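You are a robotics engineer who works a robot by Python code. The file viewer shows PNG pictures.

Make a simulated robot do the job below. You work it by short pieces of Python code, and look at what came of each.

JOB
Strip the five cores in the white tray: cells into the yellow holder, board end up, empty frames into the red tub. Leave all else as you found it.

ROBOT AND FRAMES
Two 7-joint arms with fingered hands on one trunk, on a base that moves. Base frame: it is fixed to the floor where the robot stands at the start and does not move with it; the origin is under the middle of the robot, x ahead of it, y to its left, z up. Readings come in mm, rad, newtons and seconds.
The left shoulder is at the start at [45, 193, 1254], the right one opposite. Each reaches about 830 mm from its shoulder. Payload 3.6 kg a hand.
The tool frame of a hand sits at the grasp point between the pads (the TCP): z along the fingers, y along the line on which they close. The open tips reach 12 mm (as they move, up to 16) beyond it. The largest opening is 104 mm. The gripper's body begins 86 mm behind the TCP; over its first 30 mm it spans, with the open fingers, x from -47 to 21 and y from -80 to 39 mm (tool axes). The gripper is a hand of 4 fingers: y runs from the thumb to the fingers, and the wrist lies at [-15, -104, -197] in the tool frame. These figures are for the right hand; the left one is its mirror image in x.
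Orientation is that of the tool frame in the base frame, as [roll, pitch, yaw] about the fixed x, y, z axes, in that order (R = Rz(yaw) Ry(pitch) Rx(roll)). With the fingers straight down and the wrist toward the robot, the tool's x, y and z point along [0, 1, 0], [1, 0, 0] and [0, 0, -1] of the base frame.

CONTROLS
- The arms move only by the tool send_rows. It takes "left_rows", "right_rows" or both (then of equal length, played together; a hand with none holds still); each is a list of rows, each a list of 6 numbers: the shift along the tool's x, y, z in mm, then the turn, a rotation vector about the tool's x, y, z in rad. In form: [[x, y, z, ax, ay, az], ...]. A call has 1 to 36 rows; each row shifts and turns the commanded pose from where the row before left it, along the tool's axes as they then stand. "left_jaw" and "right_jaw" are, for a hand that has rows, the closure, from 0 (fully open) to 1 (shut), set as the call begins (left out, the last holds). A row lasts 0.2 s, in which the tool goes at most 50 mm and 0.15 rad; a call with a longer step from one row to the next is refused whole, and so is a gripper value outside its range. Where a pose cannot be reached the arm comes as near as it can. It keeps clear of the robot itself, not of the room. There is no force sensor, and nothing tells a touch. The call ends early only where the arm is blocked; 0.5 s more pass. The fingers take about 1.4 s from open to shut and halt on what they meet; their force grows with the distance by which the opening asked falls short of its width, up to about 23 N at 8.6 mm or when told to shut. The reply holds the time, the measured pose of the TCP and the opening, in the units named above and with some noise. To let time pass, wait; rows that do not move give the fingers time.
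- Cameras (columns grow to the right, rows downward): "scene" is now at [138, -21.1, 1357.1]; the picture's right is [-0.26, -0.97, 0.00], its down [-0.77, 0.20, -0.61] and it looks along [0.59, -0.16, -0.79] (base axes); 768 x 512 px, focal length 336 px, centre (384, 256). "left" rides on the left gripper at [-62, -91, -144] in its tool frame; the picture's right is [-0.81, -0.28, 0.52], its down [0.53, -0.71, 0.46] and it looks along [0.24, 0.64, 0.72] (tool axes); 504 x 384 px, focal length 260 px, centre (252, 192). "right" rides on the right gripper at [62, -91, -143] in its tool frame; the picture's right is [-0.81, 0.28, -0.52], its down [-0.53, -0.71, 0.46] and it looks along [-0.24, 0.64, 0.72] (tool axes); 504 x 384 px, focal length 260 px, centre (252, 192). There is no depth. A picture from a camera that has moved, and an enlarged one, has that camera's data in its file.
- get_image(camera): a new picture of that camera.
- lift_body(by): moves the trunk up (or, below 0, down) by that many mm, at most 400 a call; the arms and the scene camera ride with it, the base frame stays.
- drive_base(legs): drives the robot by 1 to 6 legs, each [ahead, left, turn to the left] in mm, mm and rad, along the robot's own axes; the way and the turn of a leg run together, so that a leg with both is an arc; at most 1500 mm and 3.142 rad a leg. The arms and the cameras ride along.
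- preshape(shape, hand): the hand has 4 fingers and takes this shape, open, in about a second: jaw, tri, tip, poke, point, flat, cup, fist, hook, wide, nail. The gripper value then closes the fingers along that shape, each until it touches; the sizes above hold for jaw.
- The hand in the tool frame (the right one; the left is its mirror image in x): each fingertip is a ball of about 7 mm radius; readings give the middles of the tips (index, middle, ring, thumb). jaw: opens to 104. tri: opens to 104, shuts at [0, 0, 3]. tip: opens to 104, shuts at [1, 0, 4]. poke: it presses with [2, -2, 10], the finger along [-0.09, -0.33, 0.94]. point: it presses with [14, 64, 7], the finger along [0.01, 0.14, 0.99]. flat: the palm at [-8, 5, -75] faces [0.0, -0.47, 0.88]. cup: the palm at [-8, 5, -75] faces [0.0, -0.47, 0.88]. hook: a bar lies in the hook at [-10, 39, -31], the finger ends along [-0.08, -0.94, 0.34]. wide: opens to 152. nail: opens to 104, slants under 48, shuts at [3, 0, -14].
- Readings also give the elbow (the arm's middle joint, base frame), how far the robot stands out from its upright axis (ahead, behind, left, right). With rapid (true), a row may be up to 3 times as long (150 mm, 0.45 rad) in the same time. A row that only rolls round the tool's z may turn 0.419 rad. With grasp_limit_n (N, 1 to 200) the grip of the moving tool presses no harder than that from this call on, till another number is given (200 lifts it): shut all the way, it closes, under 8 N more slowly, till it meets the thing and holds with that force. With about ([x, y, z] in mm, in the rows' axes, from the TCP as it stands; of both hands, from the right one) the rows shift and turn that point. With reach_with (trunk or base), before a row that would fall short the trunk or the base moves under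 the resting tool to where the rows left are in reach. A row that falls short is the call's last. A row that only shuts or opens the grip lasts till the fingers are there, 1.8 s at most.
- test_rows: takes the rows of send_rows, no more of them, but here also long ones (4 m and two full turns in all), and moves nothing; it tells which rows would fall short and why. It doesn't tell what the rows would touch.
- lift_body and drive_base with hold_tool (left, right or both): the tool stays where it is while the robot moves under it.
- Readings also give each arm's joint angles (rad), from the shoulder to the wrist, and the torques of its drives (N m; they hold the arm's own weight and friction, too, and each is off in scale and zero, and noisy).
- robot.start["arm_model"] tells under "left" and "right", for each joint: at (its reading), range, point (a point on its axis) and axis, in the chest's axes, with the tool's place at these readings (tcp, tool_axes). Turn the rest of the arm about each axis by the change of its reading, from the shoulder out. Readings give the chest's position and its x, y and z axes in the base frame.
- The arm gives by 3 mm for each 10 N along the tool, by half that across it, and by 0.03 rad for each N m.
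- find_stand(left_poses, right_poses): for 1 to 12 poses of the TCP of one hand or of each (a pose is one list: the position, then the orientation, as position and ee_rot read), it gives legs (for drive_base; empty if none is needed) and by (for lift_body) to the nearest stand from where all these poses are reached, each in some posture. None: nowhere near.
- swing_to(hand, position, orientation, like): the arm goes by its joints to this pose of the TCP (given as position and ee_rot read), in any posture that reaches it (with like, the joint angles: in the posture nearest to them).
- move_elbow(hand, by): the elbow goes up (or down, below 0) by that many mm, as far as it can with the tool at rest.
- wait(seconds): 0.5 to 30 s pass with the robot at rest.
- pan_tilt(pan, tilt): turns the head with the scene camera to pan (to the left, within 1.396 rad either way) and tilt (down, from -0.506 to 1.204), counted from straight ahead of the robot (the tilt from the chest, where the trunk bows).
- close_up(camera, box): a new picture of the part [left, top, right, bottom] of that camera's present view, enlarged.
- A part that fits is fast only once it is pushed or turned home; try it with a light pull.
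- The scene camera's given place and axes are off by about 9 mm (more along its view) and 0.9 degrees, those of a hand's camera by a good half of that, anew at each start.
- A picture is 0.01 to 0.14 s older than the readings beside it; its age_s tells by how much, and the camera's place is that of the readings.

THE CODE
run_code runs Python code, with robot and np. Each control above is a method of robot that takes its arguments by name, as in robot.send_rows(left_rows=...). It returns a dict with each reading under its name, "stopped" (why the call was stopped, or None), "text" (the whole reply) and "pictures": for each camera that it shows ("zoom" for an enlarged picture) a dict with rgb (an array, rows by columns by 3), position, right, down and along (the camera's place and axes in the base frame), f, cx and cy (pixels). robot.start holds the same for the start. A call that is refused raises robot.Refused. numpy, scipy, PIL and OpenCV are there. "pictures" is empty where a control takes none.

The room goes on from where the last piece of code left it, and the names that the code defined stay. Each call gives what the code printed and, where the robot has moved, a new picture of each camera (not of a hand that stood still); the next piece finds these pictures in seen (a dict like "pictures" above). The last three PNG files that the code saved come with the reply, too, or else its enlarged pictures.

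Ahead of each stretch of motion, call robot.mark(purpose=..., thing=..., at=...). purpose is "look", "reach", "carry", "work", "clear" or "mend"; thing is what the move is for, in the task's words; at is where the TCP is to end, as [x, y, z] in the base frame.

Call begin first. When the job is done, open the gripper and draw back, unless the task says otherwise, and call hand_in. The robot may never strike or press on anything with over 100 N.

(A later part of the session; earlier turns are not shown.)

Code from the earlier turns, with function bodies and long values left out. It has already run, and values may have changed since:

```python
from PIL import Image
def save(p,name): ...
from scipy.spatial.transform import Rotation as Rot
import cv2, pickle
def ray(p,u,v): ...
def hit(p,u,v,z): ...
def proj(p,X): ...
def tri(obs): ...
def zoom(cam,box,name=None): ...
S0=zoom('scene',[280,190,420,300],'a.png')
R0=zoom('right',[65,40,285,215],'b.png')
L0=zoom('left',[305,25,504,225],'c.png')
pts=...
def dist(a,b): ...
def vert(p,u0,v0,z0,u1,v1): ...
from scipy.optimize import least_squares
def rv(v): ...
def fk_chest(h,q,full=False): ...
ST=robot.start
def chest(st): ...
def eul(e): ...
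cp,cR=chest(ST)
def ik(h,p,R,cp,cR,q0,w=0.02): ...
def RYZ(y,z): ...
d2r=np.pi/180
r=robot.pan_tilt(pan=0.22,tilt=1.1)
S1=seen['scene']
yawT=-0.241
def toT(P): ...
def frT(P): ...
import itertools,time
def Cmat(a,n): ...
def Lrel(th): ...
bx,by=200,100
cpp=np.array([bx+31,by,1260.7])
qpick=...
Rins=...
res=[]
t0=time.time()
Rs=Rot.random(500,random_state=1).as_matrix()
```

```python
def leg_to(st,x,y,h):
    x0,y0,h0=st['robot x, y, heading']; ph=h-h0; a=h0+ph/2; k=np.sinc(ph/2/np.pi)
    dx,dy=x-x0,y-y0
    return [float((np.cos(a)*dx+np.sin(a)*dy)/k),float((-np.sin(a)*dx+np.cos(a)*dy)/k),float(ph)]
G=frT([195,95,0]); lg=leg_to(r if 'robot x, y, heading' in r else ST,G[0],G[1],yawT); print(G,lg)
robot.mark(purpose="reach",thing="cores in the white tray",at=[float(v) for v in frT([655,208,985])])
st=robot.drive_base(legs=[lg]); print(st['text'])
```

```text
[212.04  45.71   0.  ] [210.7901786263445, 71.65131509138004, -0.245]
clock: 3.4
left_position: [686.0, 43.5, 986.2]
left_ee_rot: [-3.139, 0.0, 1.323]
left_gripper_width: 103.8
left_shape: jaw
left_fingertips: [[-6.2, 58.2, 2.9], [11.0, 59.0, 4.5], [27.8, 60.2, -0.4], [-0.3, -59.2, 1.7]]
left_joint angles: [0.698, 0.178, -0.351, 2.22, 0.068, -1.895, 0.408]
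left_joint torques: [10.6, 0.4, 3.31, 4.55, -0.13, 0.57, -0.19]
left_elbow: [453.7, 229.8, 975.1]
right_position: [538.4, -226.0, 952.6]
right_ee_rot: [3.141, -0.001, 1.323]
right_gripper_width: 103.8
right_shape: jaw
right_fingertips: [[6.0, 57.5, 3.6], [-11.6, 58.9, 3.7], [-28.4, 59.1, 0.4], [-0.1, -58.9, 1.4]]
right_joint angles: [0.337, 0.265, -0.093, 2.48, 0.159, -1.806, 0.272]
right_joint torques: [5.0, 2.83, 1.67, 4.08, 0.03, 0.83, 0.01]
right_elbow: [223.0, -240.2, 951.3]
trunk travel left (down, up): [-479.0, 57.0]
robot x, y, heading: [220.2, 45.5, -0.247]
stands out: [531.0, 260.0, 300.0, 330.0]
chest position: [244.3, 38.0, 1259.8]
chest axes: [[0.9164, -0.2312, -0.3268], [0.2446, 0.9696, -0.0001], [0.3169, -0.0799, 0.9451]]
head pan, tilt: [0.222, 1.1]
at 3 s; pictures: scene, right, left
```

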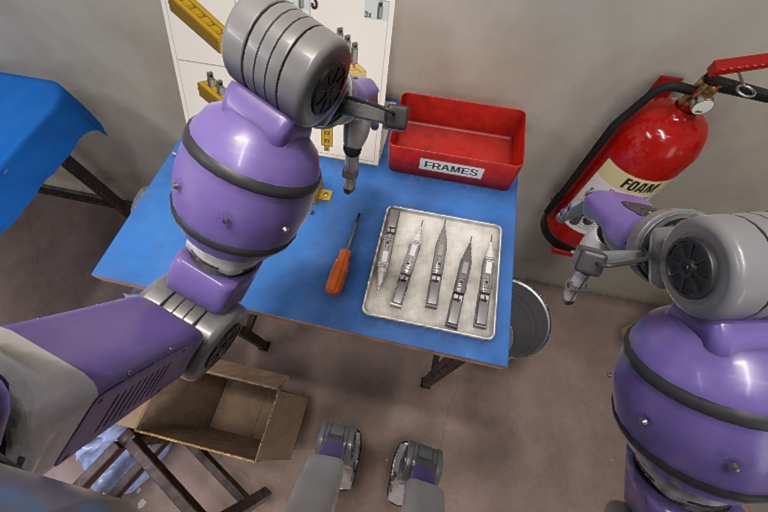

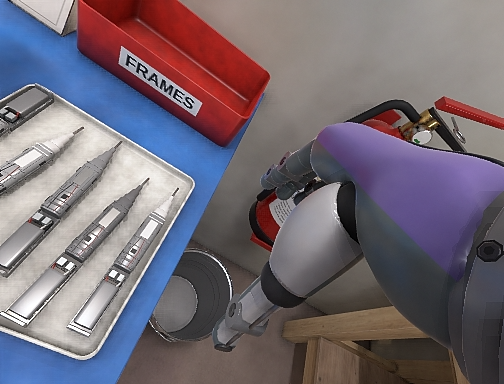

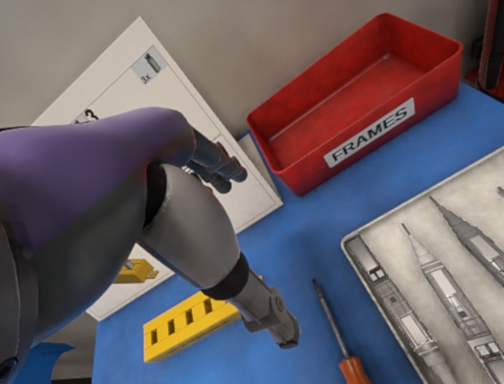

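```python
FULL={'scene':(768,512),'left':(504,384),'right':(504,384)}
def mosaic(cam,box,k=4,name=None):
    W,Hh=FULL[cam]; tw,th=W/k,Hh/k
    l,t,r_,b=box
    nx=int(np.ceil((r_-l)/(tw-4))); ny=int(np.ceil((b-t)/(th-4)))
    base=robot.get_image(camera=cam)['pictures'][cam]
    F=base['f']*k; out=np.zeros((int((b-t)*k),int((r_-l)*k),3),np.uint8)
    cx=(base['cx']-l)*k; cy=(base['cy']-t)*k
    for j in range(ny):
        for i in range(nx):
            x0=min(max(l+i*(tw-4)-2,0),W-tw); y0=min(max(t+j*(th-4)-2,0),Hh-th)
            p=robot.close_up(camera=cam,box=[int(x0),int(y0),int(x0+tw),int(y0+th)])['pictures']['zoom']
            s=F/p['f']; M=np.array([[s,0,cx-s*p['cx']+0.5*(s-1)],[0,s,cy-s*p['cy']+0.5*(s-1)]])
            w=cv2.warpAffine(p['rgb'],M,(out.shape[1],out.shape[0]),flags=cv2.INTER_CUBIC)
            m=cv2.warpAffine(np.full(p['rgb'].shape[:2],255,np.uint8),M,(out.shape[1],out.shape[0]))>=255
            out[m]=w[m]
    q={kk:base[kk] for kk in ('position','right','down','along')}; q.update(rgb=out,f=F,cx=cx,cy=cy,cam=cam)
    if name: save(q,name)
    return q
S2=mosaic('scene',[300,140,530,370],4,'a.png')
R2=mosaic('right',[0,40,240,370],4,'b.png')
L2=mosaic('left',[280,90,504,384],4,'c.png')
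L2h=mosaic('left',[130,260,310,380],4)
print(S2['f'],R2['f'],L2['f'])
for p in (S2,R2,L2): print([np.array(p[k]).round(4).tolist() for k in ('position','right','down','along')])
```

```text
1342.8 1040.4 1040.4
[[344.0, 28.7, 1343.2], [-0.0261, -0.9997, 0.0], [-0.8913, 0.0233, -0.4529], [0.4527, -0.0118, -0.8916]]
[[466.4, -142.6, 1095.6], [0.0686, -0.8533, 0.5169], [-0.8222, -0.3418, -0.4552], [0.5651, -0.3937, -0.725]]
[[583.0, 4.9, 1128.3], [-0.4647, -0.7183, -0.5177], [-0.5604, 0.6913, -0.4561], [0.6856, 0.0783, -0.7238]]
at 3 s; pictures: a.png, b.png, c.png
```

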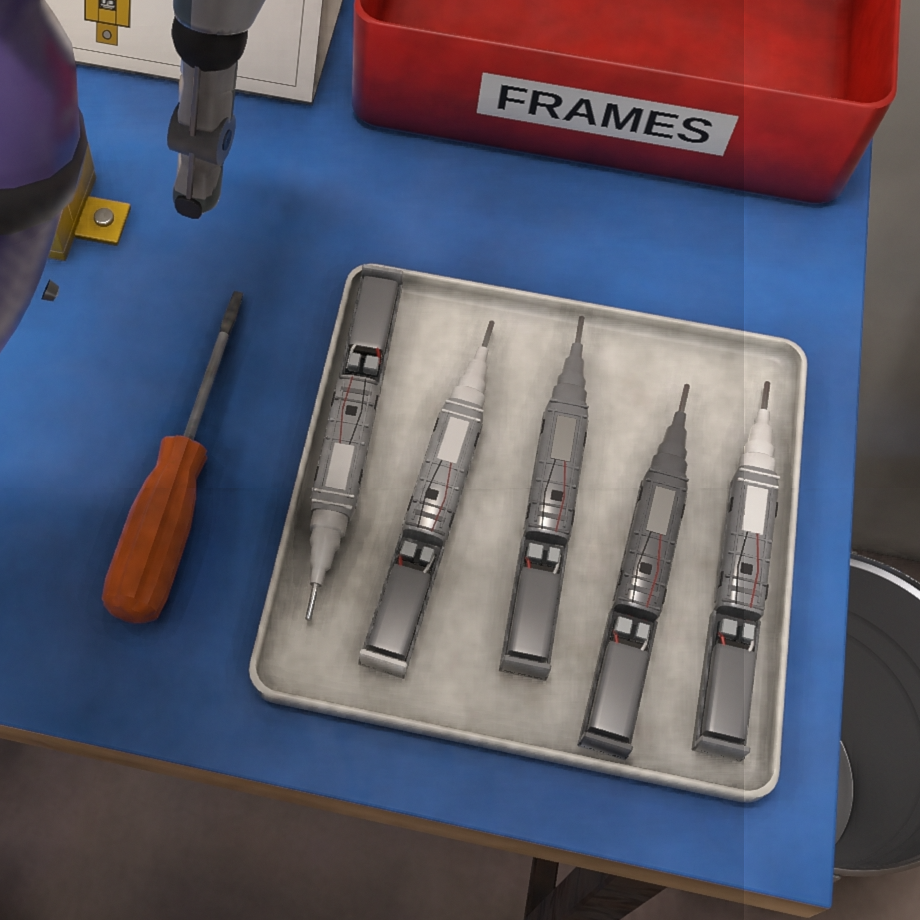

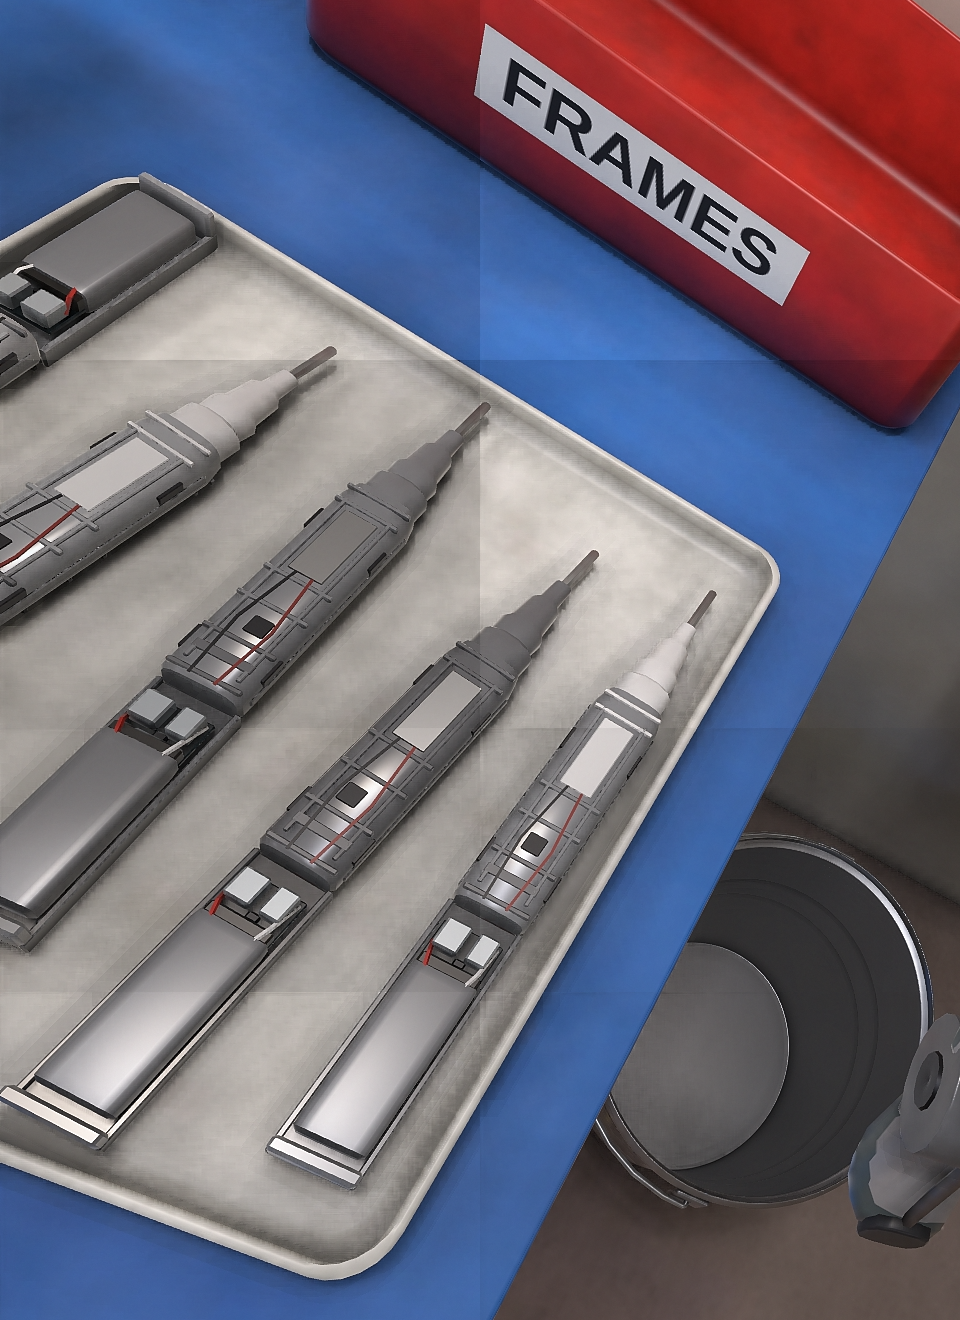

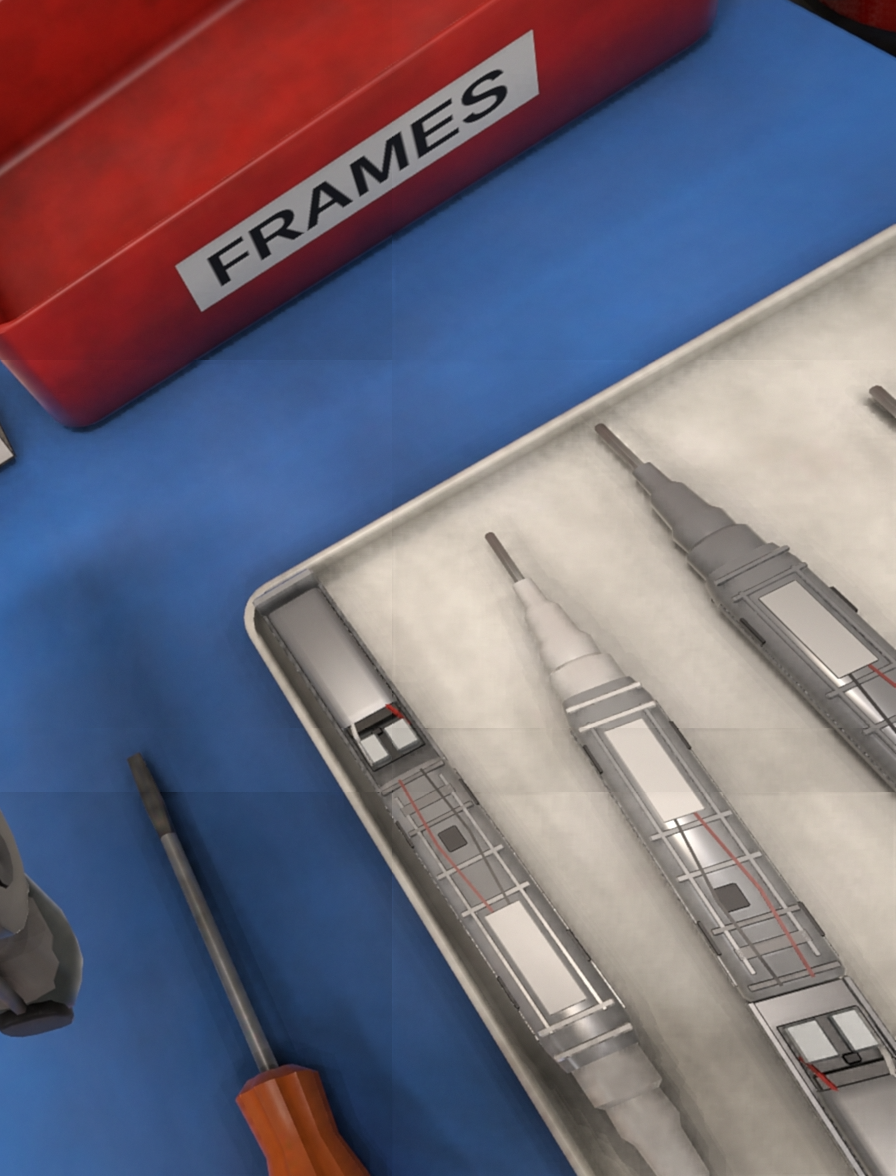

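```python
for p,c in ((S0,'scene'),(R0,'right'),(L0,'left'),(S1,'scene')): p['cam']=c
CAL={c:np.zeros(6) for c in ('scene','left','right')}
def cor(p,cal=None,extra=None):
    d=(cal or CAL)[p['cam']]
    if extra is not None: d=d+extra
    A=np.stack([p['right'],p['down'],p['along']],1).astype(float); U,_,V=np.linalg.svd(A); A=U@V
    q=dict(p); q['position']=np.array(p['position'])+A@d[:3]; A2=A@rv(d[3:]); q['right'],q['down'],q['along']=A2.T
    return q
VIEWS={'S0':S0,'R0':R0,'L0':L0,'S2':S2,'R2':R2,'L2':L2}
OBS=[]
for k,v in pts.items():
    if k=='sd': continue
    for n,q in zip(('S0','R0','L0'),v):
        if q and not (k=='t5' and n=='L0'): OBS.append((n,k,q[0],q[1],1.0))
man={'S2':dict(t1=(309,618),t2=(491,322),t3=(581,318),t4=(686,385),t5=(767,383),c1=(351,410.5),c2=(432,494),c3=(556,495),c4=(645.5,568),c5=(747,568),F1=(482,72.5),F2=(738,116),F3=(724,156),F4=(477,113),
   l1=(341,465),l2=(453.5,439),l3=(565,437),l4=(661.5,509.5),l5=(755.5,509.5)),
 'R2':dict(t2=(334,350),t3=(488,405),t4=(596,552),t5=(713,592),c3=(259,627),c4=(352,794),c5=(534,843),F1=(485.5,24),F2=(810,251),F3=(782.5,305.5),F4=(475,93.5),l2=(109,473),l3=(333,542),l4=(436,711),l5=(595,756)),
 'L2':dict(t2=(489,535),t3=(599,427),t4=(874,391),c1=(453,838),c2=(732,897),F1=(176,266),F2=(533.5,30),F3=(539,92),F4=(201.5,310.5),l1=(536,957),l2=(654,769),l3=(817,627)),
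 'S0':dict(l1=(180,238),l2=(287,197),l3=(392,178),l4=(490.5,218.5),l5=(579.5,203)),
 'R0':dict(l2=(259,115),l3=(319,157),l5=(393,247),l1=(185,76)),
 'L0':dict(l1=(192.5,239.5),l2=(245,190),l3=(309,149),l5=(466,98))}
for n,dd in man.items():
    for k,q in dd.items(): OBS.append((n,k,q[0],q[1],1.5))
PT={}
def BA(verbose=True,pose_sig=(0.4,0.001)):
    names=sorted({o[1] for o in OBS}); names=[k for k in names if len({o[0] for o in OBS if o[1]==k})>=2]
    vs=sorted({o[0] for o in OBS}); cams=['scene','left','right']
    X0=[PT[k] if k in PT else tri([(cor(VIEWS[o[0]]),o[2],o[3]) for o in OBS if o[1]==k])[0] for k in names]
    ob={v:[o for o in OBS if o[0]==v and o[1] in names] for v in vs}
    idx={v:[names.index(o[1]) for o in ob[v]] for v in vs}; uv={v:np.array([o[2:4] for o in ob[v]],float) for v in vs}; sg={v:np.array([o[4] for o in ob[v]])[:,None] for v in vs}
    sc=np.array([1,1,1,.002,.002,.002])
    def f(x):
        cal={c:x[6*i:6*i+6]*sc for i,c in enumerate(cams)}; ex=x[18:18+6*len(vs)].reshape(-1,6)*sc; X=x[18+6*len(vs):].reshape(-1,3); out=[]
        for j,v in enumerate(vs):
            if len(idx[v]): out.append(((proj(cor(VIEWS[v],cal,ex[j]),X[idx[v]])-uv[v])/sg[v]).ravel())
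            out.append(ex[j]/np.repeat(pose_sig,3))
        for c in cams: out.append(cal[c]/(np.array([5,5,8,.01,.01,.01])*(1 if c=='scene' else .6)))
        return np.concatenate(out)
    x0=np.r_[np.concatenate([CAL[c]/sc for c in cams]),np.zeros(6*len(vs)),np.ravel(X0)]
    s=least_squares(f,x0,loss='soft_l1',f_scale=2)
    cov=np.linalg.inv(s.jac.T@s.jac); sd=np.sqrt(np.diag(cov))
    for i,c in enumerate(cams):
        CAL[c]=s.x[6*i:6*i+6]*sc
        if verbose: print(c,CAL[c][:3],CAL[c][3:]/d2r,'sd',sd[6*i:6*i+3],sd[6*i+3:6*i+6]*.002/d2r)
    ex=s.x[18:18+6*len(vs)].reshape(-1,6)*sc; X=s.x[18+6*len(vs):].reshape(-1,3); SX=sd[18+6*len(vs):].reshape(-1,3)
    for j,v in enumerate(vs):
        VIEWS[v]['ex']=ex[j]
        if len(idx[v]) and verbose:
            e=proj(cor(VIEWS[v],None,ex[j]),X[idx[v]])-uv[v]; print(v,'rms',np.sqrt((e**2).mean()).round(2),'max',np.abs(e).max().round(1),ob[v][np.abs(e).max(1).argmax()][1],ex[j][:3],ex[j][3:]/d2r)
    for k,x,sx in zip(names,X,SX):
        PT[k]=x
        if verbose: print(k,x,sx)
BA()
```

```text
scene [ 6.31 -2.29  5.15] [-0.49  0.47 -0.31] sd [2.9  2.88 2.88] [0.23 0.23 0.18]
left [-0.72  4.22  2.37] [-0.1   0.09  0.37] sd [2.29 2.32 2.67] [0.22 0.25 0.2 ]
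right [ 0.98 -1.16 -3.3 ] [-0.21 -0.78 -0.01] sd [2.14 2.04 2.59] [0.22 0.26 0.2 ]
L0 rms 0.81 max 1.7 t1 [0.09 0.09 0.14] [-0.01 -0.    0.01]
L2 rms 0.59 max 1.7 t4 [-0.11 -0.03 -0.12] [ 0.01  0.   -0.  ]
R0 rms 2.11 max 6.6 c4 [-0.11  0.07  0.04] [-0.02 -0.03 -0.02]
R2 rms 0.69 max 1.7 l3 [ 0.13 -0.09 -0.06] [0.02 0.01 0.02]
S0 rms 0.63 max 1.6 l3 [-0.02 -0.01  0.03] [-0.01 -0.01  0.  ]
S2 rms 0.65 max 1.4 t1 [ 0.06 -0.01 -0.02] [ 0.    0.01 -0.01]
F1 [792.6  -62.7  856.05] [2.61 2.27 3.27]
F2 [ 763.43 -178.84  857.15] [2.39 2.19 3.21]
F3 [ 764.06 -179.53  828.79] [2.44 2.23 3.33]
F4 [792.5  -62.82 828.82] [2.65 2.29 3.38]
c1 [633.32   3.12 819.45] [2.13 2.17 3.02]
c2 [591.77 -30.61 819.48] [2.03 2.08 2.9 ]
c3 [590.82 -83.64 817.54] [2.03 2.02 2.97]
c4 [ 556.09 -117.84  818.12] [1.95 1.96 2.94]
c5 [ 554.99 -159.93  819.09] [1.93 1.94 2.96]
l1 [605.55   8.72 820.08] [2.1  2.15 3.  ]
l2 [617.25 -40.86 819.99] [2.05 2.1  2.92]
l3 [617.53 -89.36 820.2 ] [2.01 2.04 2.93]
l4 [ 581.19 -127.19  820.88] [2.05 1.98 3.2 ]
l5 [ 580.98 -167.22  820.79] [2.   1.97 3.12]
t1 [538.41  23.67 812.53] [2.2  2.13 3.07]
t2 [682.52 -63.79 812.14] [2.16 2.15 3.07]
t3 [ 684.05 -105.68  812.5 ] [2.13 2.11 3.08]
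t4 [ 646.98 -149.48  812.36] [2.02 2.03 3.  ]
t5 [ 647.06 -186.15  813.27] [2.32 2.04 3.38]
at 3 s; pictures: none, as the robot has not moved
```

```python
from scipy.spatial.transform import Slerp, RotationSpline
from scipy.interpolate import CubicSpline, PchipInterpolator
def meas(st,h): return np.array(st[h+'_position'],float),eul(st[h+'_ee_rot'])
CMD={h:meas(st,h) for h in ('left','right')}
def rang(A,B): return float(np.linalg.norm(Rot.from_matrix(A.T@B).as_rotvec()))
def path(h,wps,n=None,v=40.,w=0.125,ease=True):
    W=[CMD[h]]+[(np.array(p,float),R) for p,R in wps]
    seg=np.array([max(np.linalg.norm(W[i+1][0]-W[i][0])/v,rang(W[i][1],W[i+1][1])/w,1e-3) for i in range(len(W)-1)])
    s=np.r_[0,np.cumsum(seg)]
    P=PchipInterpolator(s,np.array([x[0] for x in W])) if len(W)>2 else (lambda t: W[0][0]+np.outer(t/s[-1],W[1][0]-W[0][0]))
    Rr=Slerp(s,Rot.from_matrix(np.array([x[1] for x in W])))
    auto=n is None
    if auto: n=int(np.ceil(s[-1]+(1.5 if ease else 0)))
    while True:
        if ease and n>2:
            sp=np.ones(n); sp[0]=0.5; sp[-1]=0.35
            if n>4: sp[1]=0.9; sp[-2]=0.75
        else: sp=np.ones(n)
        t=np.minimum(np.cumsum(sp)/sp.sum()*s[-1],s[-1])
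        poses=list(zip(P(t),Rr(t).as_matrix())); rows=torows(CMD[h],poses)
        a=np.array(rows)
        if (np.linalg.norm(a[:,:3],axis=1).max()<49.5 and np.linalg.norm(a[:,3:],axis=1).max()<0.149) or not auto: return poses,rows
        n+=1
def torows(T,poses):
    rows=[];p,R=T
    for p2,R2 in poses:
        rows.append([float(x) for x in np.r_[R.T@(p2-p),Rot.from_matrix(R.T@R2).as_rotvec()]]); p,R=p2,R2
    return rows
def brief(st,hs=('left','right')):
    print('t',st['clock'],'stopped',st['stopped'])
    for h in hs:
        p,R=meas(st,h); print(h,p,'err',p-CMD[h][0],Rot.from_matrix(R@CMD[h][1].T).as_rotvec()/d2r,'w',st[h+'_gripper_width'],'q',np.array(st[h+'_joint angles']),'tq',np.array(st[h+'_joint torques']))
def go(left=None,right=None,lj=None,rj=None,n=None,test=False,lim=None,**kw):
    global st
    T={h:x for h,x in (('left',left),('right',right)) if x is not None}
    if n is None: n=max(len(path(h,x,**kw)[1]) for h,x in T.items())
    PR={h:path(h,x,n=n,**kw) for h,x in T.items()}
    args={h+'_rows':PR[h][1] for h in T}
    if test: print(n,'rows',robot.test_rows(**args)['text']); return
    if lj is not None: args['left_jaw']=float(lj)
    if rj is not None: args['right_jaw']=float(rj)
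    if lim is not None: args['grasp_limit_n']=lim
    st=robot.send_rows(**args)
    for h in T: CMD[h]=PR[h][0][-1]
    if st['stopped']: print(st['text'])
    brief(st,list(T)); return st
def jaw(wd): return float(np.clip(1-wd/104.,0,1))
s2=cor(S2,None,S2['ex'])
CORE={}
for i in range(1,6):
    a=PT['t%d'%i]-PT['c%d'%i]; a[2]=0; a/=np.linalg.norm(a); CORE[i]=(PT['c%d'%i].copy(),Cmat(a,[0,0,1])); print(i,np.degrees(np.arctan2(a[1],a[0])))
for i,qs in {2:[(412,567),(386,648),(418,541)],3:[(541,568),(529,653),(544,542)],4:[(628,646),(608,736),(632,618)],5:[(736,648),(724,739),(739,619)],1:[(367,345),(381,278),(362,371)]}.items():
    print(i,[CORE[i][1].T@(hit(s2,u,v,816)-CORE[i][0]) for u,v in qs])
st=robot.preshape(shape='tip',hand='left') if False else st
```

```text
1 167.78434547661425
2 -20.081621058945206
3 -13.30250777692939
4 -19.196088250058754
5 -15.892952864241002
2 [array([-33.93,  -1.28,  -3.48]), array([-71.33,  -1.75,  -3.48]), array([-21.78,  -0.18,  -3.48])]
3 [array([-34.2 ,   1.46,  -1.54]), array([-72.23,   1.06,  -1.54]), array([-22.16,   1.86,  -1.54])]
4 [array([-35.  ,  -0.49,  -2.12]), array([-74.12,  -0.87,  -2.12]), array([-22.6 ,   0.51,  -2.12])]
5 [array([-35.08,  -0.65,  -3.09]), array([-74.08,  -0.6 ,  -3.09]), array([-22.21,  -0.34,  -3.09])]
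1 [array([-36.27,   0.57,  -3.45]), array([-73.59,   0.52,  -3.45]), array([-22.34,   0.78,  -3.45])]
at 3 s; pictures: none, as the robot has not moved
```

```python
TH=20
C2=CORE[2][1]; G2=CORE[2][0]+C2@np.array([-43,-1.4,0]); G2[2]=813
RL=C2@Lrel(TH)
robot.mark(purpose="reach",thing="cell of the second core",at=[float(v) for v in G2])
st=robot.preshape(shape='tip',hand='left'); print(st['left_fingertips'],st['left_gripper_width'])
go(left=[(G2-RL[:,2]*90,RL)],test=True)
go(left=[(G2-RL[:,2]*90,RL)],lj=jaw(34))
print(st['left_fingertips'],st['left_elbow'],st['chest position'])
```

```text
[[-0.3, 57.7, 1.8], [9.3, -5.0, -44.6], [24.9, -6.8, -51.6], [-0.3, -59.2, 1.7]] 97.4
16 rows every row is in reach
left fingertips at the last pose, as now bent (base frame): [[560.0, -83.0, 895.0], [604.0, -33.0, 937.0], [622.0, -36.0, 940.0], [600.0, 28.0, 895.0]]
t 8.0 stopped None
left [580.4 -27.5 896.3] err [ 0.59  0.23 -1.27] [-0.06 -0.23 -0.15] w 32.8 q [ 0.89  0.29 -0.61  1.61  1.29 -1.75 -0.74] tq [13.81 -0.85  4.76  5.31  0.81  0.17 -0.21]
[[0.7, 22.9, 4.2], [9.5, -3.5, -47.6], [24.8, -6.7, -55.0], [0.0, -23.7, 3.3]] [500.8, 246.9, 1007.1] [244.4, 37.9, 1259.3]
at 8 s; pictures: scene, left
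```

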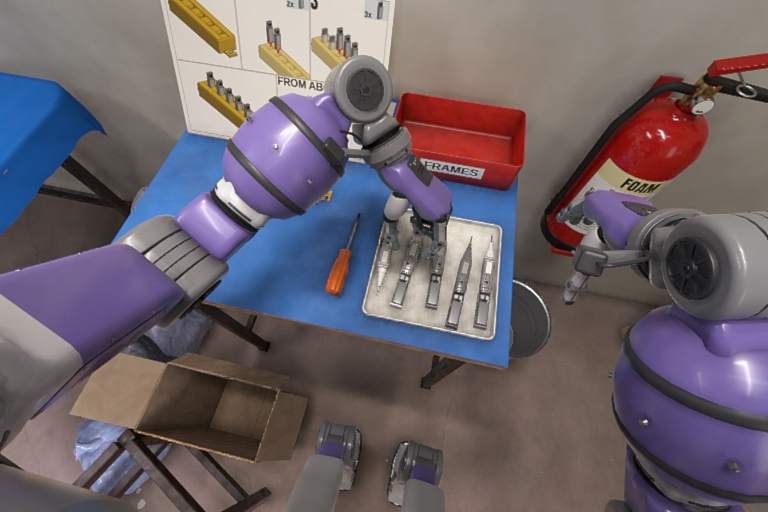

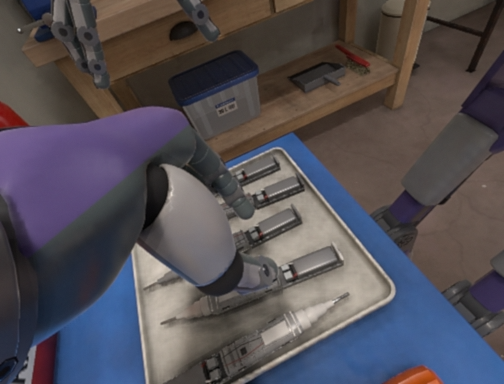

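```python
L3=mosaic('left',[140,130,410,384],4,'a.png'); ST3=st
S3=mosaic('scene',[350,150,490,310],6,'b.png')
R3=mosaic('right',[0,0,125,260],4,'c.png')
```

```text
at 8 s; pictures: a.png, b.png, c.png
```

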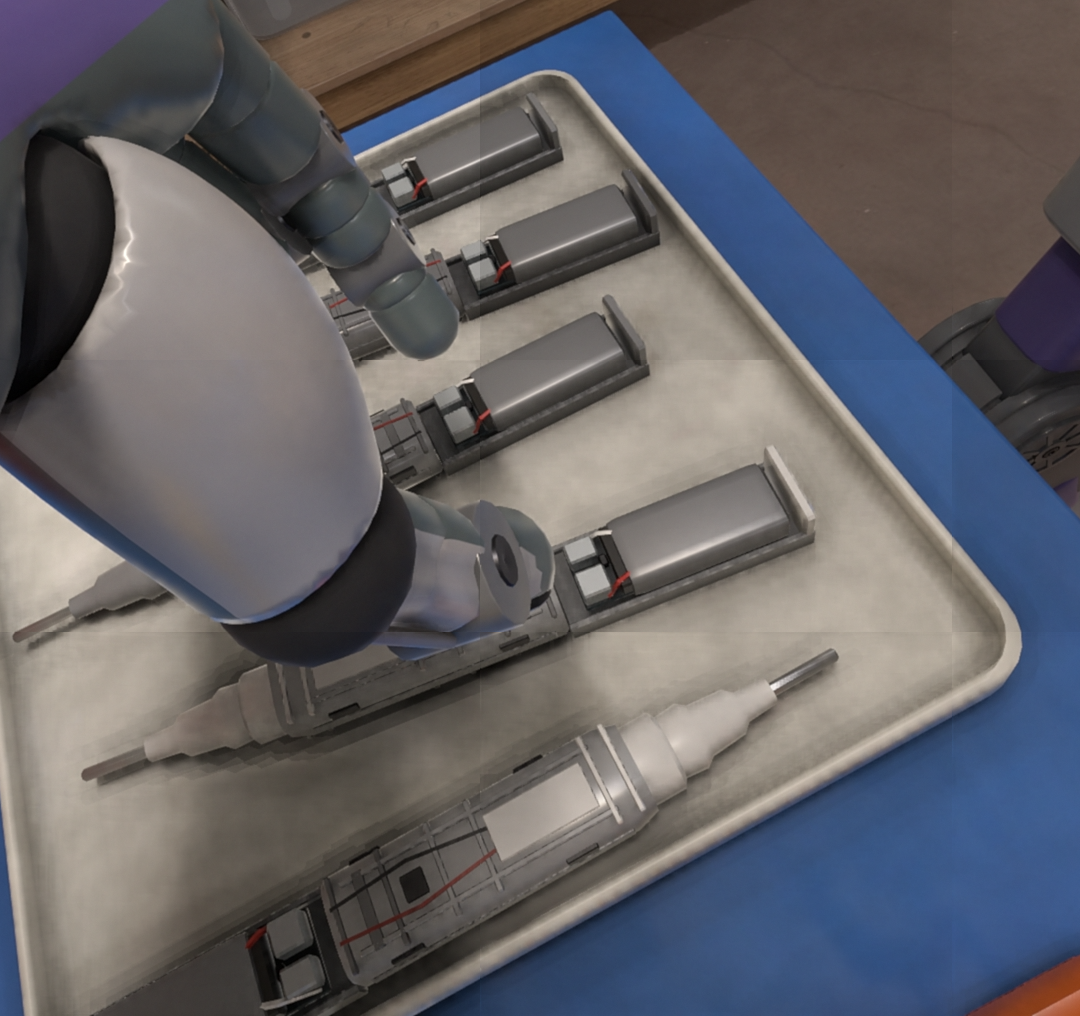

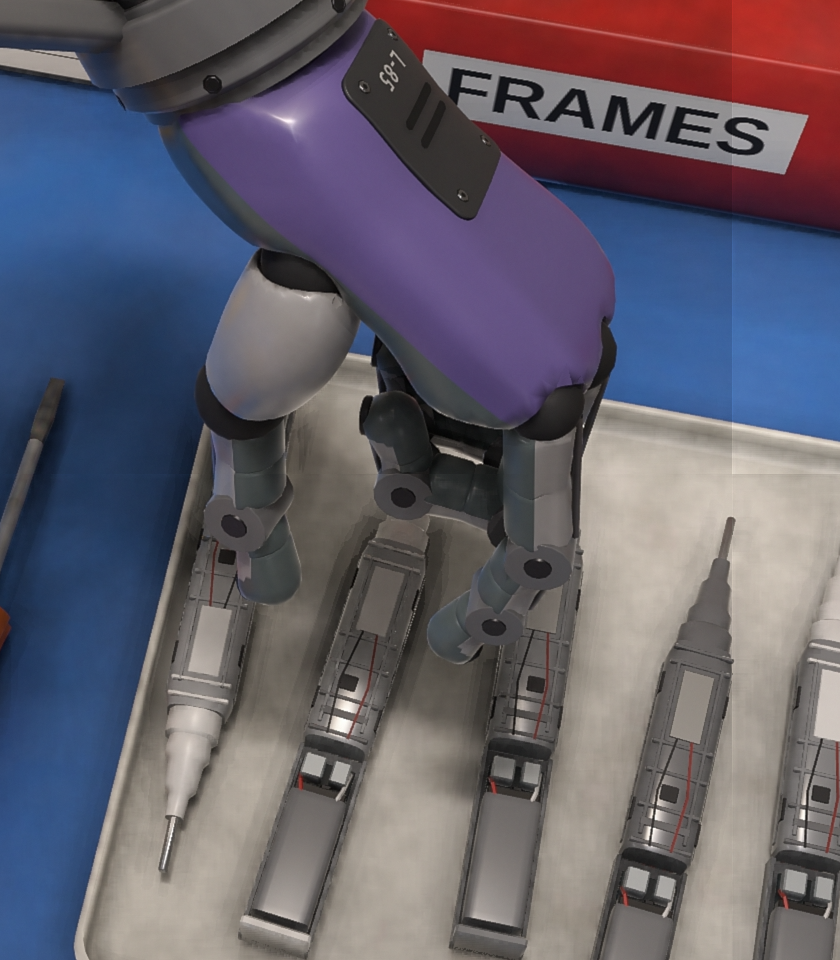

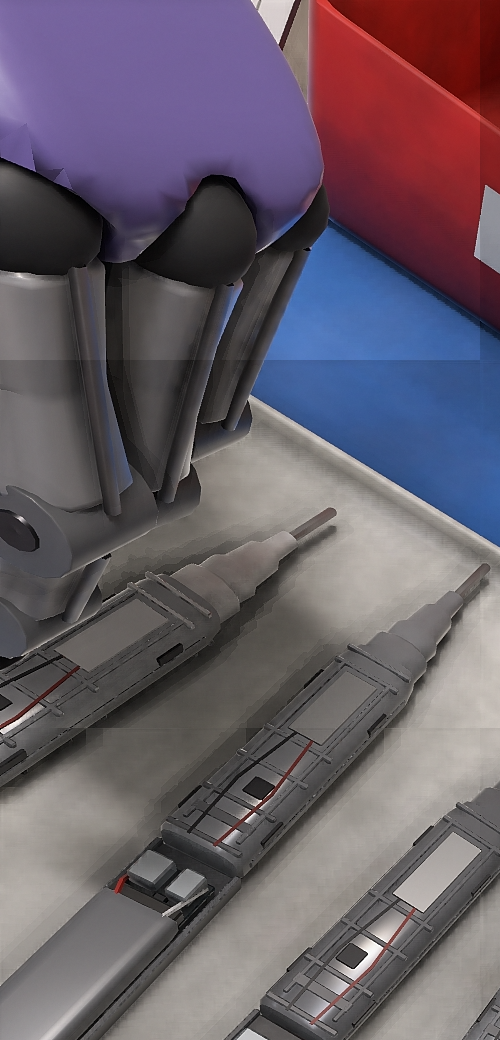

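```python
VIEWS.update(L3=L3,S3=S3)
def addobs(n,dd,s=1.5):
    for k,q in dd.items(): OBS.append((n,k,q[0],q[1],s))
addobs('L3',dict(t1=(835,655),t2=(84,775),t3=(15,637),c1=(415,884),l1=(541,812),r2=(593,582),w2=(580,550),r3=(460,422),w3=(448,397),r4=(484,269),w4=(474,251),r5=(400,187),w5=(392,173),r1=(286,934),w1=(300,974)))
addobs('S2',dict(r2=(409,548),w2=(427,553.5),r3=(534,549),w3=(552,552),r4=(624,625),w4=(642,629),r5=(729,626),w5=(747,629),r1=(372,362),w1=(356,359)))
addobs('R2',dict(r3=(151,704),w3=(186,723),r4=(245,885),w4=(281,903),r5=(452,934),w5=(484,949),r1=(45,305)))
addobs('L2',dict(r2=(811,1040),w2=(854,1029),r1=(401,735),w1=(374,749)))
addobs('S3',dict(r2=(314,766),w2=(340,773),r3=(503,768),w3=(530,772),r4=(636,880),w4=(663,887),r5=(794,882),w5=(822,887),t1=(163,869),t3=(731,519),c2=(349,683),c3=(536,685),c4=(668,794),c5=(827,794),l1=(207,641),l2=(380,600),l4=(692,707),F2=(807,115),F3=(786,174)))
OBS[:]=[o for o in OBS if not (o[0]=='R0' and o[1] in('c4','c5'))]
BA()
def V(p): return cor(p,None,p.get('ex'))
def tipsW(st,h): p,R=meas(st,h); return p+np.array(st[h+'_fingertips'])@R.T
def draw(p,name,balls=(),pts=(),lines=(),crop=None,k=1):
    q=V(p); im=p['rgb'].copy()
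    if k!=1: im=cv2.resize(im,None,fx=k,fy=k,interpolation=cv2.INTER_CUBIC)
    pp=lambda X:(proj(q,X)+.5)*k-.5
    I=lambda u:tuple(int(round(x*16)) for x in u)
    for X,r_ in balls:
        u=pp(X); d=(np.array(X)-q['position'])@q['along']; cv2.circle(im,I(u),int(16*k*r_*q['f']/d),(0,255,0),1,cv2.LINE_AA,4)
    for X in pts: cv2.circle(im,I(pp(X)),32,(255,0,255),-1,cv2.LINE_AA,4)
    for A_,B_ in lines: cv2.line(im,I(pp(A_)),I(pp(B_)),(255,255,0),1,cv2.LINE_AA,4)
    if crop: im=im[int(crop[1]*k):int(crop[3]*k),int(crop[0]*k):int(crop[2]*k)]
    Image.fromarray(im).save(name)
T=tipsW(ST3,'left')
draw(L3,'a.png',[(t,7) for t in T],list(PT.values()))
draw(S3,'b.png',[(t,7) for t in T],list(PT.values()))
```

```text
scene [ 6.92 -2.78  4.74] [-0.52  0.36 -0.34] sd [2.14 2.2  2.29] [0.19 0.2  0.15]
left [-0.97  4.77  2.49] [-0.06  0.04  0.33] sd [1.2  1.72 1.71] [0.15 0.16 0.13]
right [-0.27 -1.72 -3.9 ] [-0.27 -0.65  0.02] sd [1.85 1.64 1.73] [0.2  0.22 0.17]
L0 rms 0.72 max 1.7 t1 [0.12 0.09 0.1 ] [-0.01  0.01  0.02]
L2 rms 0.76 max 2.0 l1 [-0.11  0.01 -0.06] [0.02 0.01 0.01]
L3 rms 0.48 max 1.2 l1 [-0.02 -0.03 -0.02] [-0.01 -0.02 -0.02]
R0 rms 1.62 max 6.3 c3 [-0.21  0.11  0.09] [-0.02 -0.03 -0.03]
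R2 rms 0.73 max 1.8 l3 [ 0.2  -0.14 -0.12] [0.01 0.02 0.03]
S0 rms 0.66 max 1.6 l5 [-0.   -0.01  0.07] [-0.02  0.   -0.  ]
S2 rms 0.68 max 1.6 w3 [-0.    0.09 -0.15] [-0.01  0.01  0.01]
S3 rms 30.31 max 157.0 t3 [ 0.04 -0.1   0.08] [ 0.02 -0.01 -0.01]
F1 [793.04 -62.23 855.78] [1.48 0.97 2.88]
F2 [ 763.83 -178.29  857.1 ] [1.34 1.14 2.84]
F3 [ 764.56 -179.2   828.53] [1.4  1.16 2.94]
F4 [793.03 -62.35 828.43] [1.53 0.98 2.97]
c1 [633.54   3.62 819.27] [0.58 0.72 2.6 ]
c2 [591.99 -30.07 819.14] [0.57 0.69 2.55]
c3 [590.56 -83.15 818.21] [0.76 0.72 2.62]
c4 [ 555.8  -117.07  819.48] [0.74 0.73 2.61]
c5 [ 554.32 -159.37  820.64] [0.94 0.83 2.87]
l1 [606.13   9.51 819.06] [0.55 0.7  2.58]
l2 [617.47 -40.29 820.07] [0.62 0.72 2.56]
l3 [617.73 -88.77 820.15] [0.64 0.76 2.59]
l4 [ 581.16 -126.48  821.32] [0.89 0.77 2.8 ]
l5 [ 580.86 -166.54  821.13] [0.95 0.86 2.79]
r1 [659.11  -6.36 816.32] [0.64 0.76 2.57]
r2 [567.7  -18.93 816.21] [0.54 0.68 2.61]
r3 [565.74 -71.82 817.01] [0.61 0.7  2.55]
r4 [ 531.45 -105.22  817.62] [0.65 0.71 2.59]
r5 [ 530.17 -148.65  817.55] [0.7  0.78 2.65]
t1 [539.38  24.26 811.24] [0.58 0.65 2.5 ]
t2 [682.61 -63.26 812.17] [0.73 0.81 2.63]
t3 [ 684.16 -105.34  812.2 ] [0.78 0.85 2.64]
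t4 [ 647.23 -148.97  812.21] [0.79 0.86 2.64]
t5 [ 647.19 -185.64  813.21] [1.46 0.98 3.08]
w1 [659.89   1.39 818.64] [0.72 0.81 2.95]
w2 [565.07 -26.22 816.79] [0.55 0.68 2.6 ]
w3 [563.76 -79.5  817.33] [0.62 0.71 2.56]
w4 [ 529.51 -112.88  816.86] [0.66 0.72 2.6 ]
w5 [ 528.59 -156.31  816.85] [0.71 0.8  2.67]
at 8 s; pictures: a.png, b.png
```

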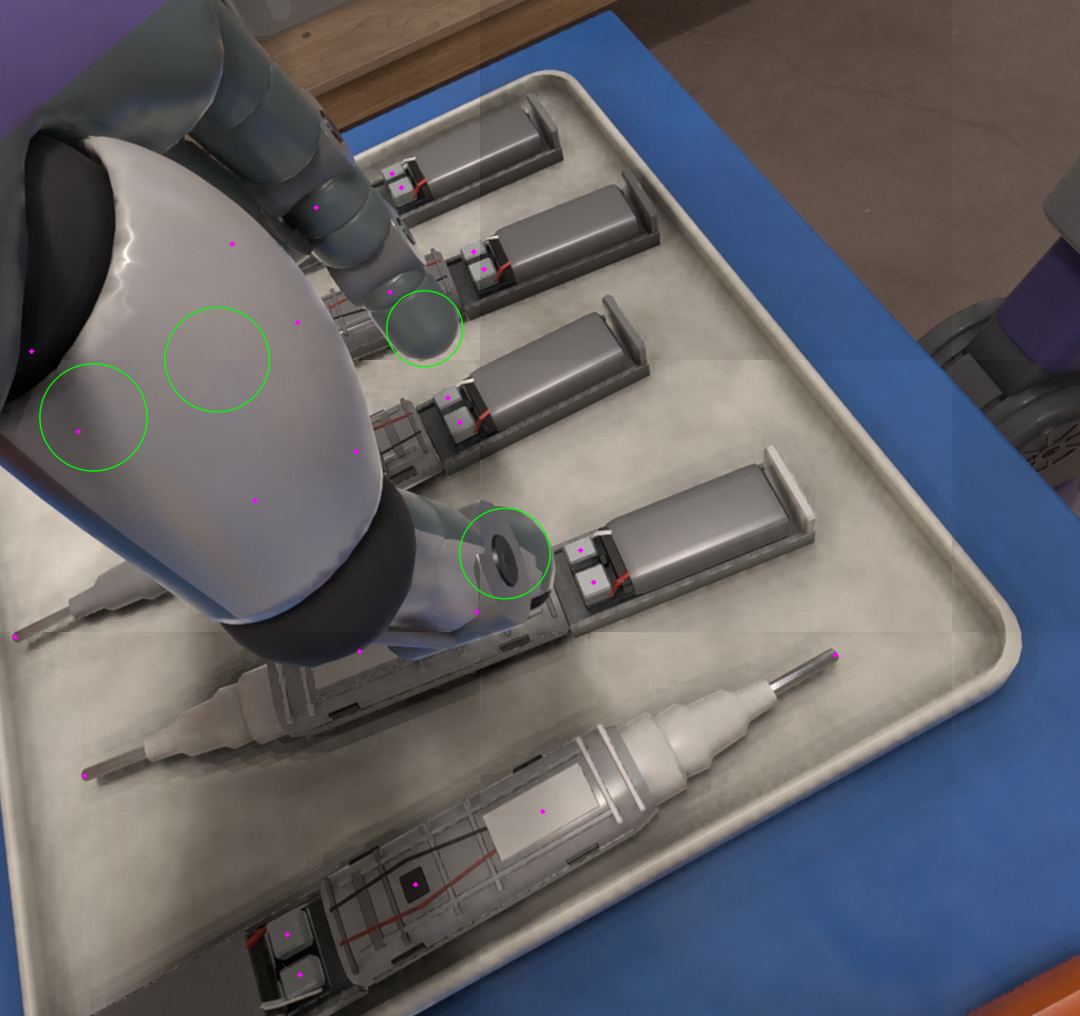

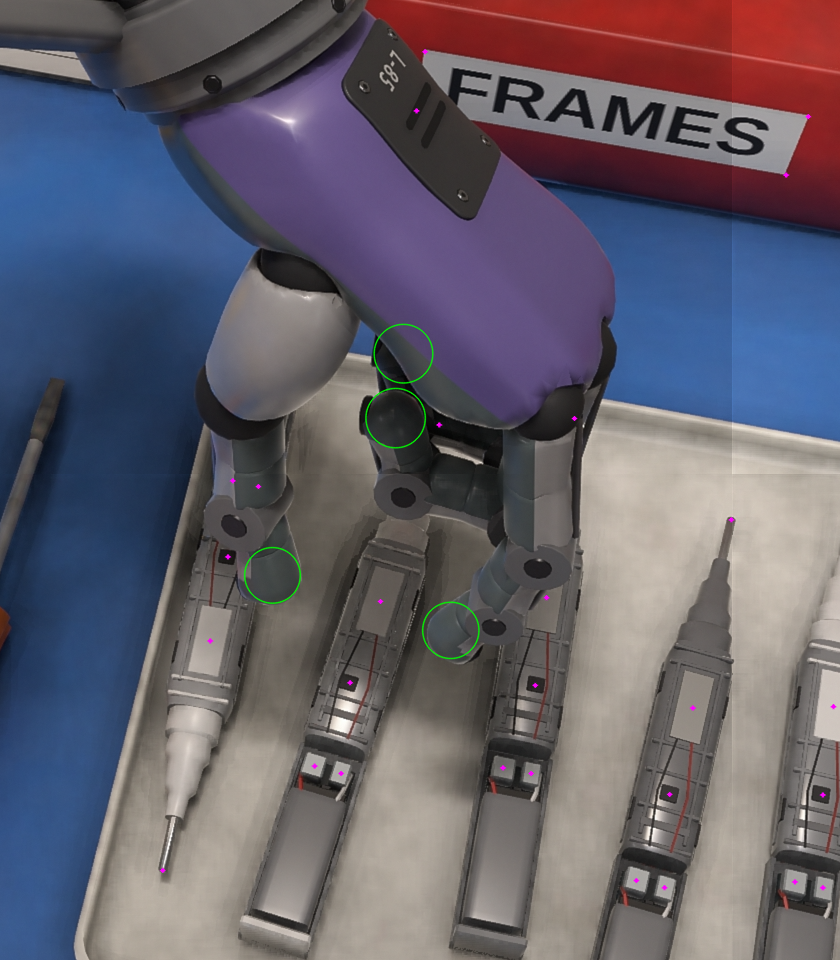

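```python
OBS[:]=[(o[0],'t4')+o[2:] if (o[0]=='S3' and o[1]=='t3') else o for o in OBS]
OBS[:]=[o for o in OBS if not (o[0]=='R0' and o[1]=='c3')]
BA(False)
def boxlines(o,C,a,w,n):
    P=lambda i,j,k:o+C@np.array([a[i],w[j],n[k]]); L=[]
    for i in (0,1):
        for j in (0,1): L+=[(P(i,j,0),P(i,j,1)),(P(i,0,j),P(i,1,j)),(P(0,i,j),P(1,i,j))]
    return L
ZF=803.5
for i in range(1,6):
    m=(PT['r%d'%i]+PT['w%d'%i])/2; a=PT['t%d'%i]-m; a[2]=0; C=Cmat(a,[0,0,1]); o=m.copy(); o[2]=ZF
    CORE[i]=(o,C); print(i,o,np.degrees(np.arctan2(a[1],a[0])),np.linalg.norm(a),C.T@(PT['l%d'%i]-o),m[2])
def corelines(o,C): return boxlines(o,C,(-46,-7),(-8.5,8.5),(2,12.5))+boxlines(o,C,(-51,9),(-10,10),(0,5))+boxlines(o,C,(-51,-49),(-10,10),(0,15))
Z=zoom('left',[268,228,352,292]); Z['cam']='left'; Z['ex']=L3['ex']
draw(Z,'a.png',lines=corelines(*CORE[2]),k=2)
Image.fromarray(cv2.resize(Z['rgb'],None,fx=2,fy=2,interpolation=cv2.INTER_CUBIC)).save('b.png')
draw(R2,'c.png',lines=corelines(*CORE[4])+corelines(*CORE[5]),k=2,crop=(0,800,560,1220))
```

```text
1 [659.47  -2.45 803.5 ] 167.4519574051168 123.03453121757728 [54.69 -0.1  15.65] 817.5624660598951
2 [566.37 -22.56 803.5 ] -19.275607167434096 123.09532120211041 [54.03  0.15 16.7 ] 816.5971678624558
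3 [564.72 -75.59 803.5 ] -13.851250439609945 123.03052809191077 [54.56 -0.03 16.77] 817.3146730301346
4 [ 530.48 -108.96  803.5 ] -18.887190380590972 123.35493549894925 [53.46 -0.11 18.13] 817.3968587264014
5 [ 529.37 -152.35  803.5 ] -15.718284733200031 122.45162918313999 [53.31  0.43 17.78] 817.3627554367927
at 8 s; pictures: a.png, b.png, c.png
```

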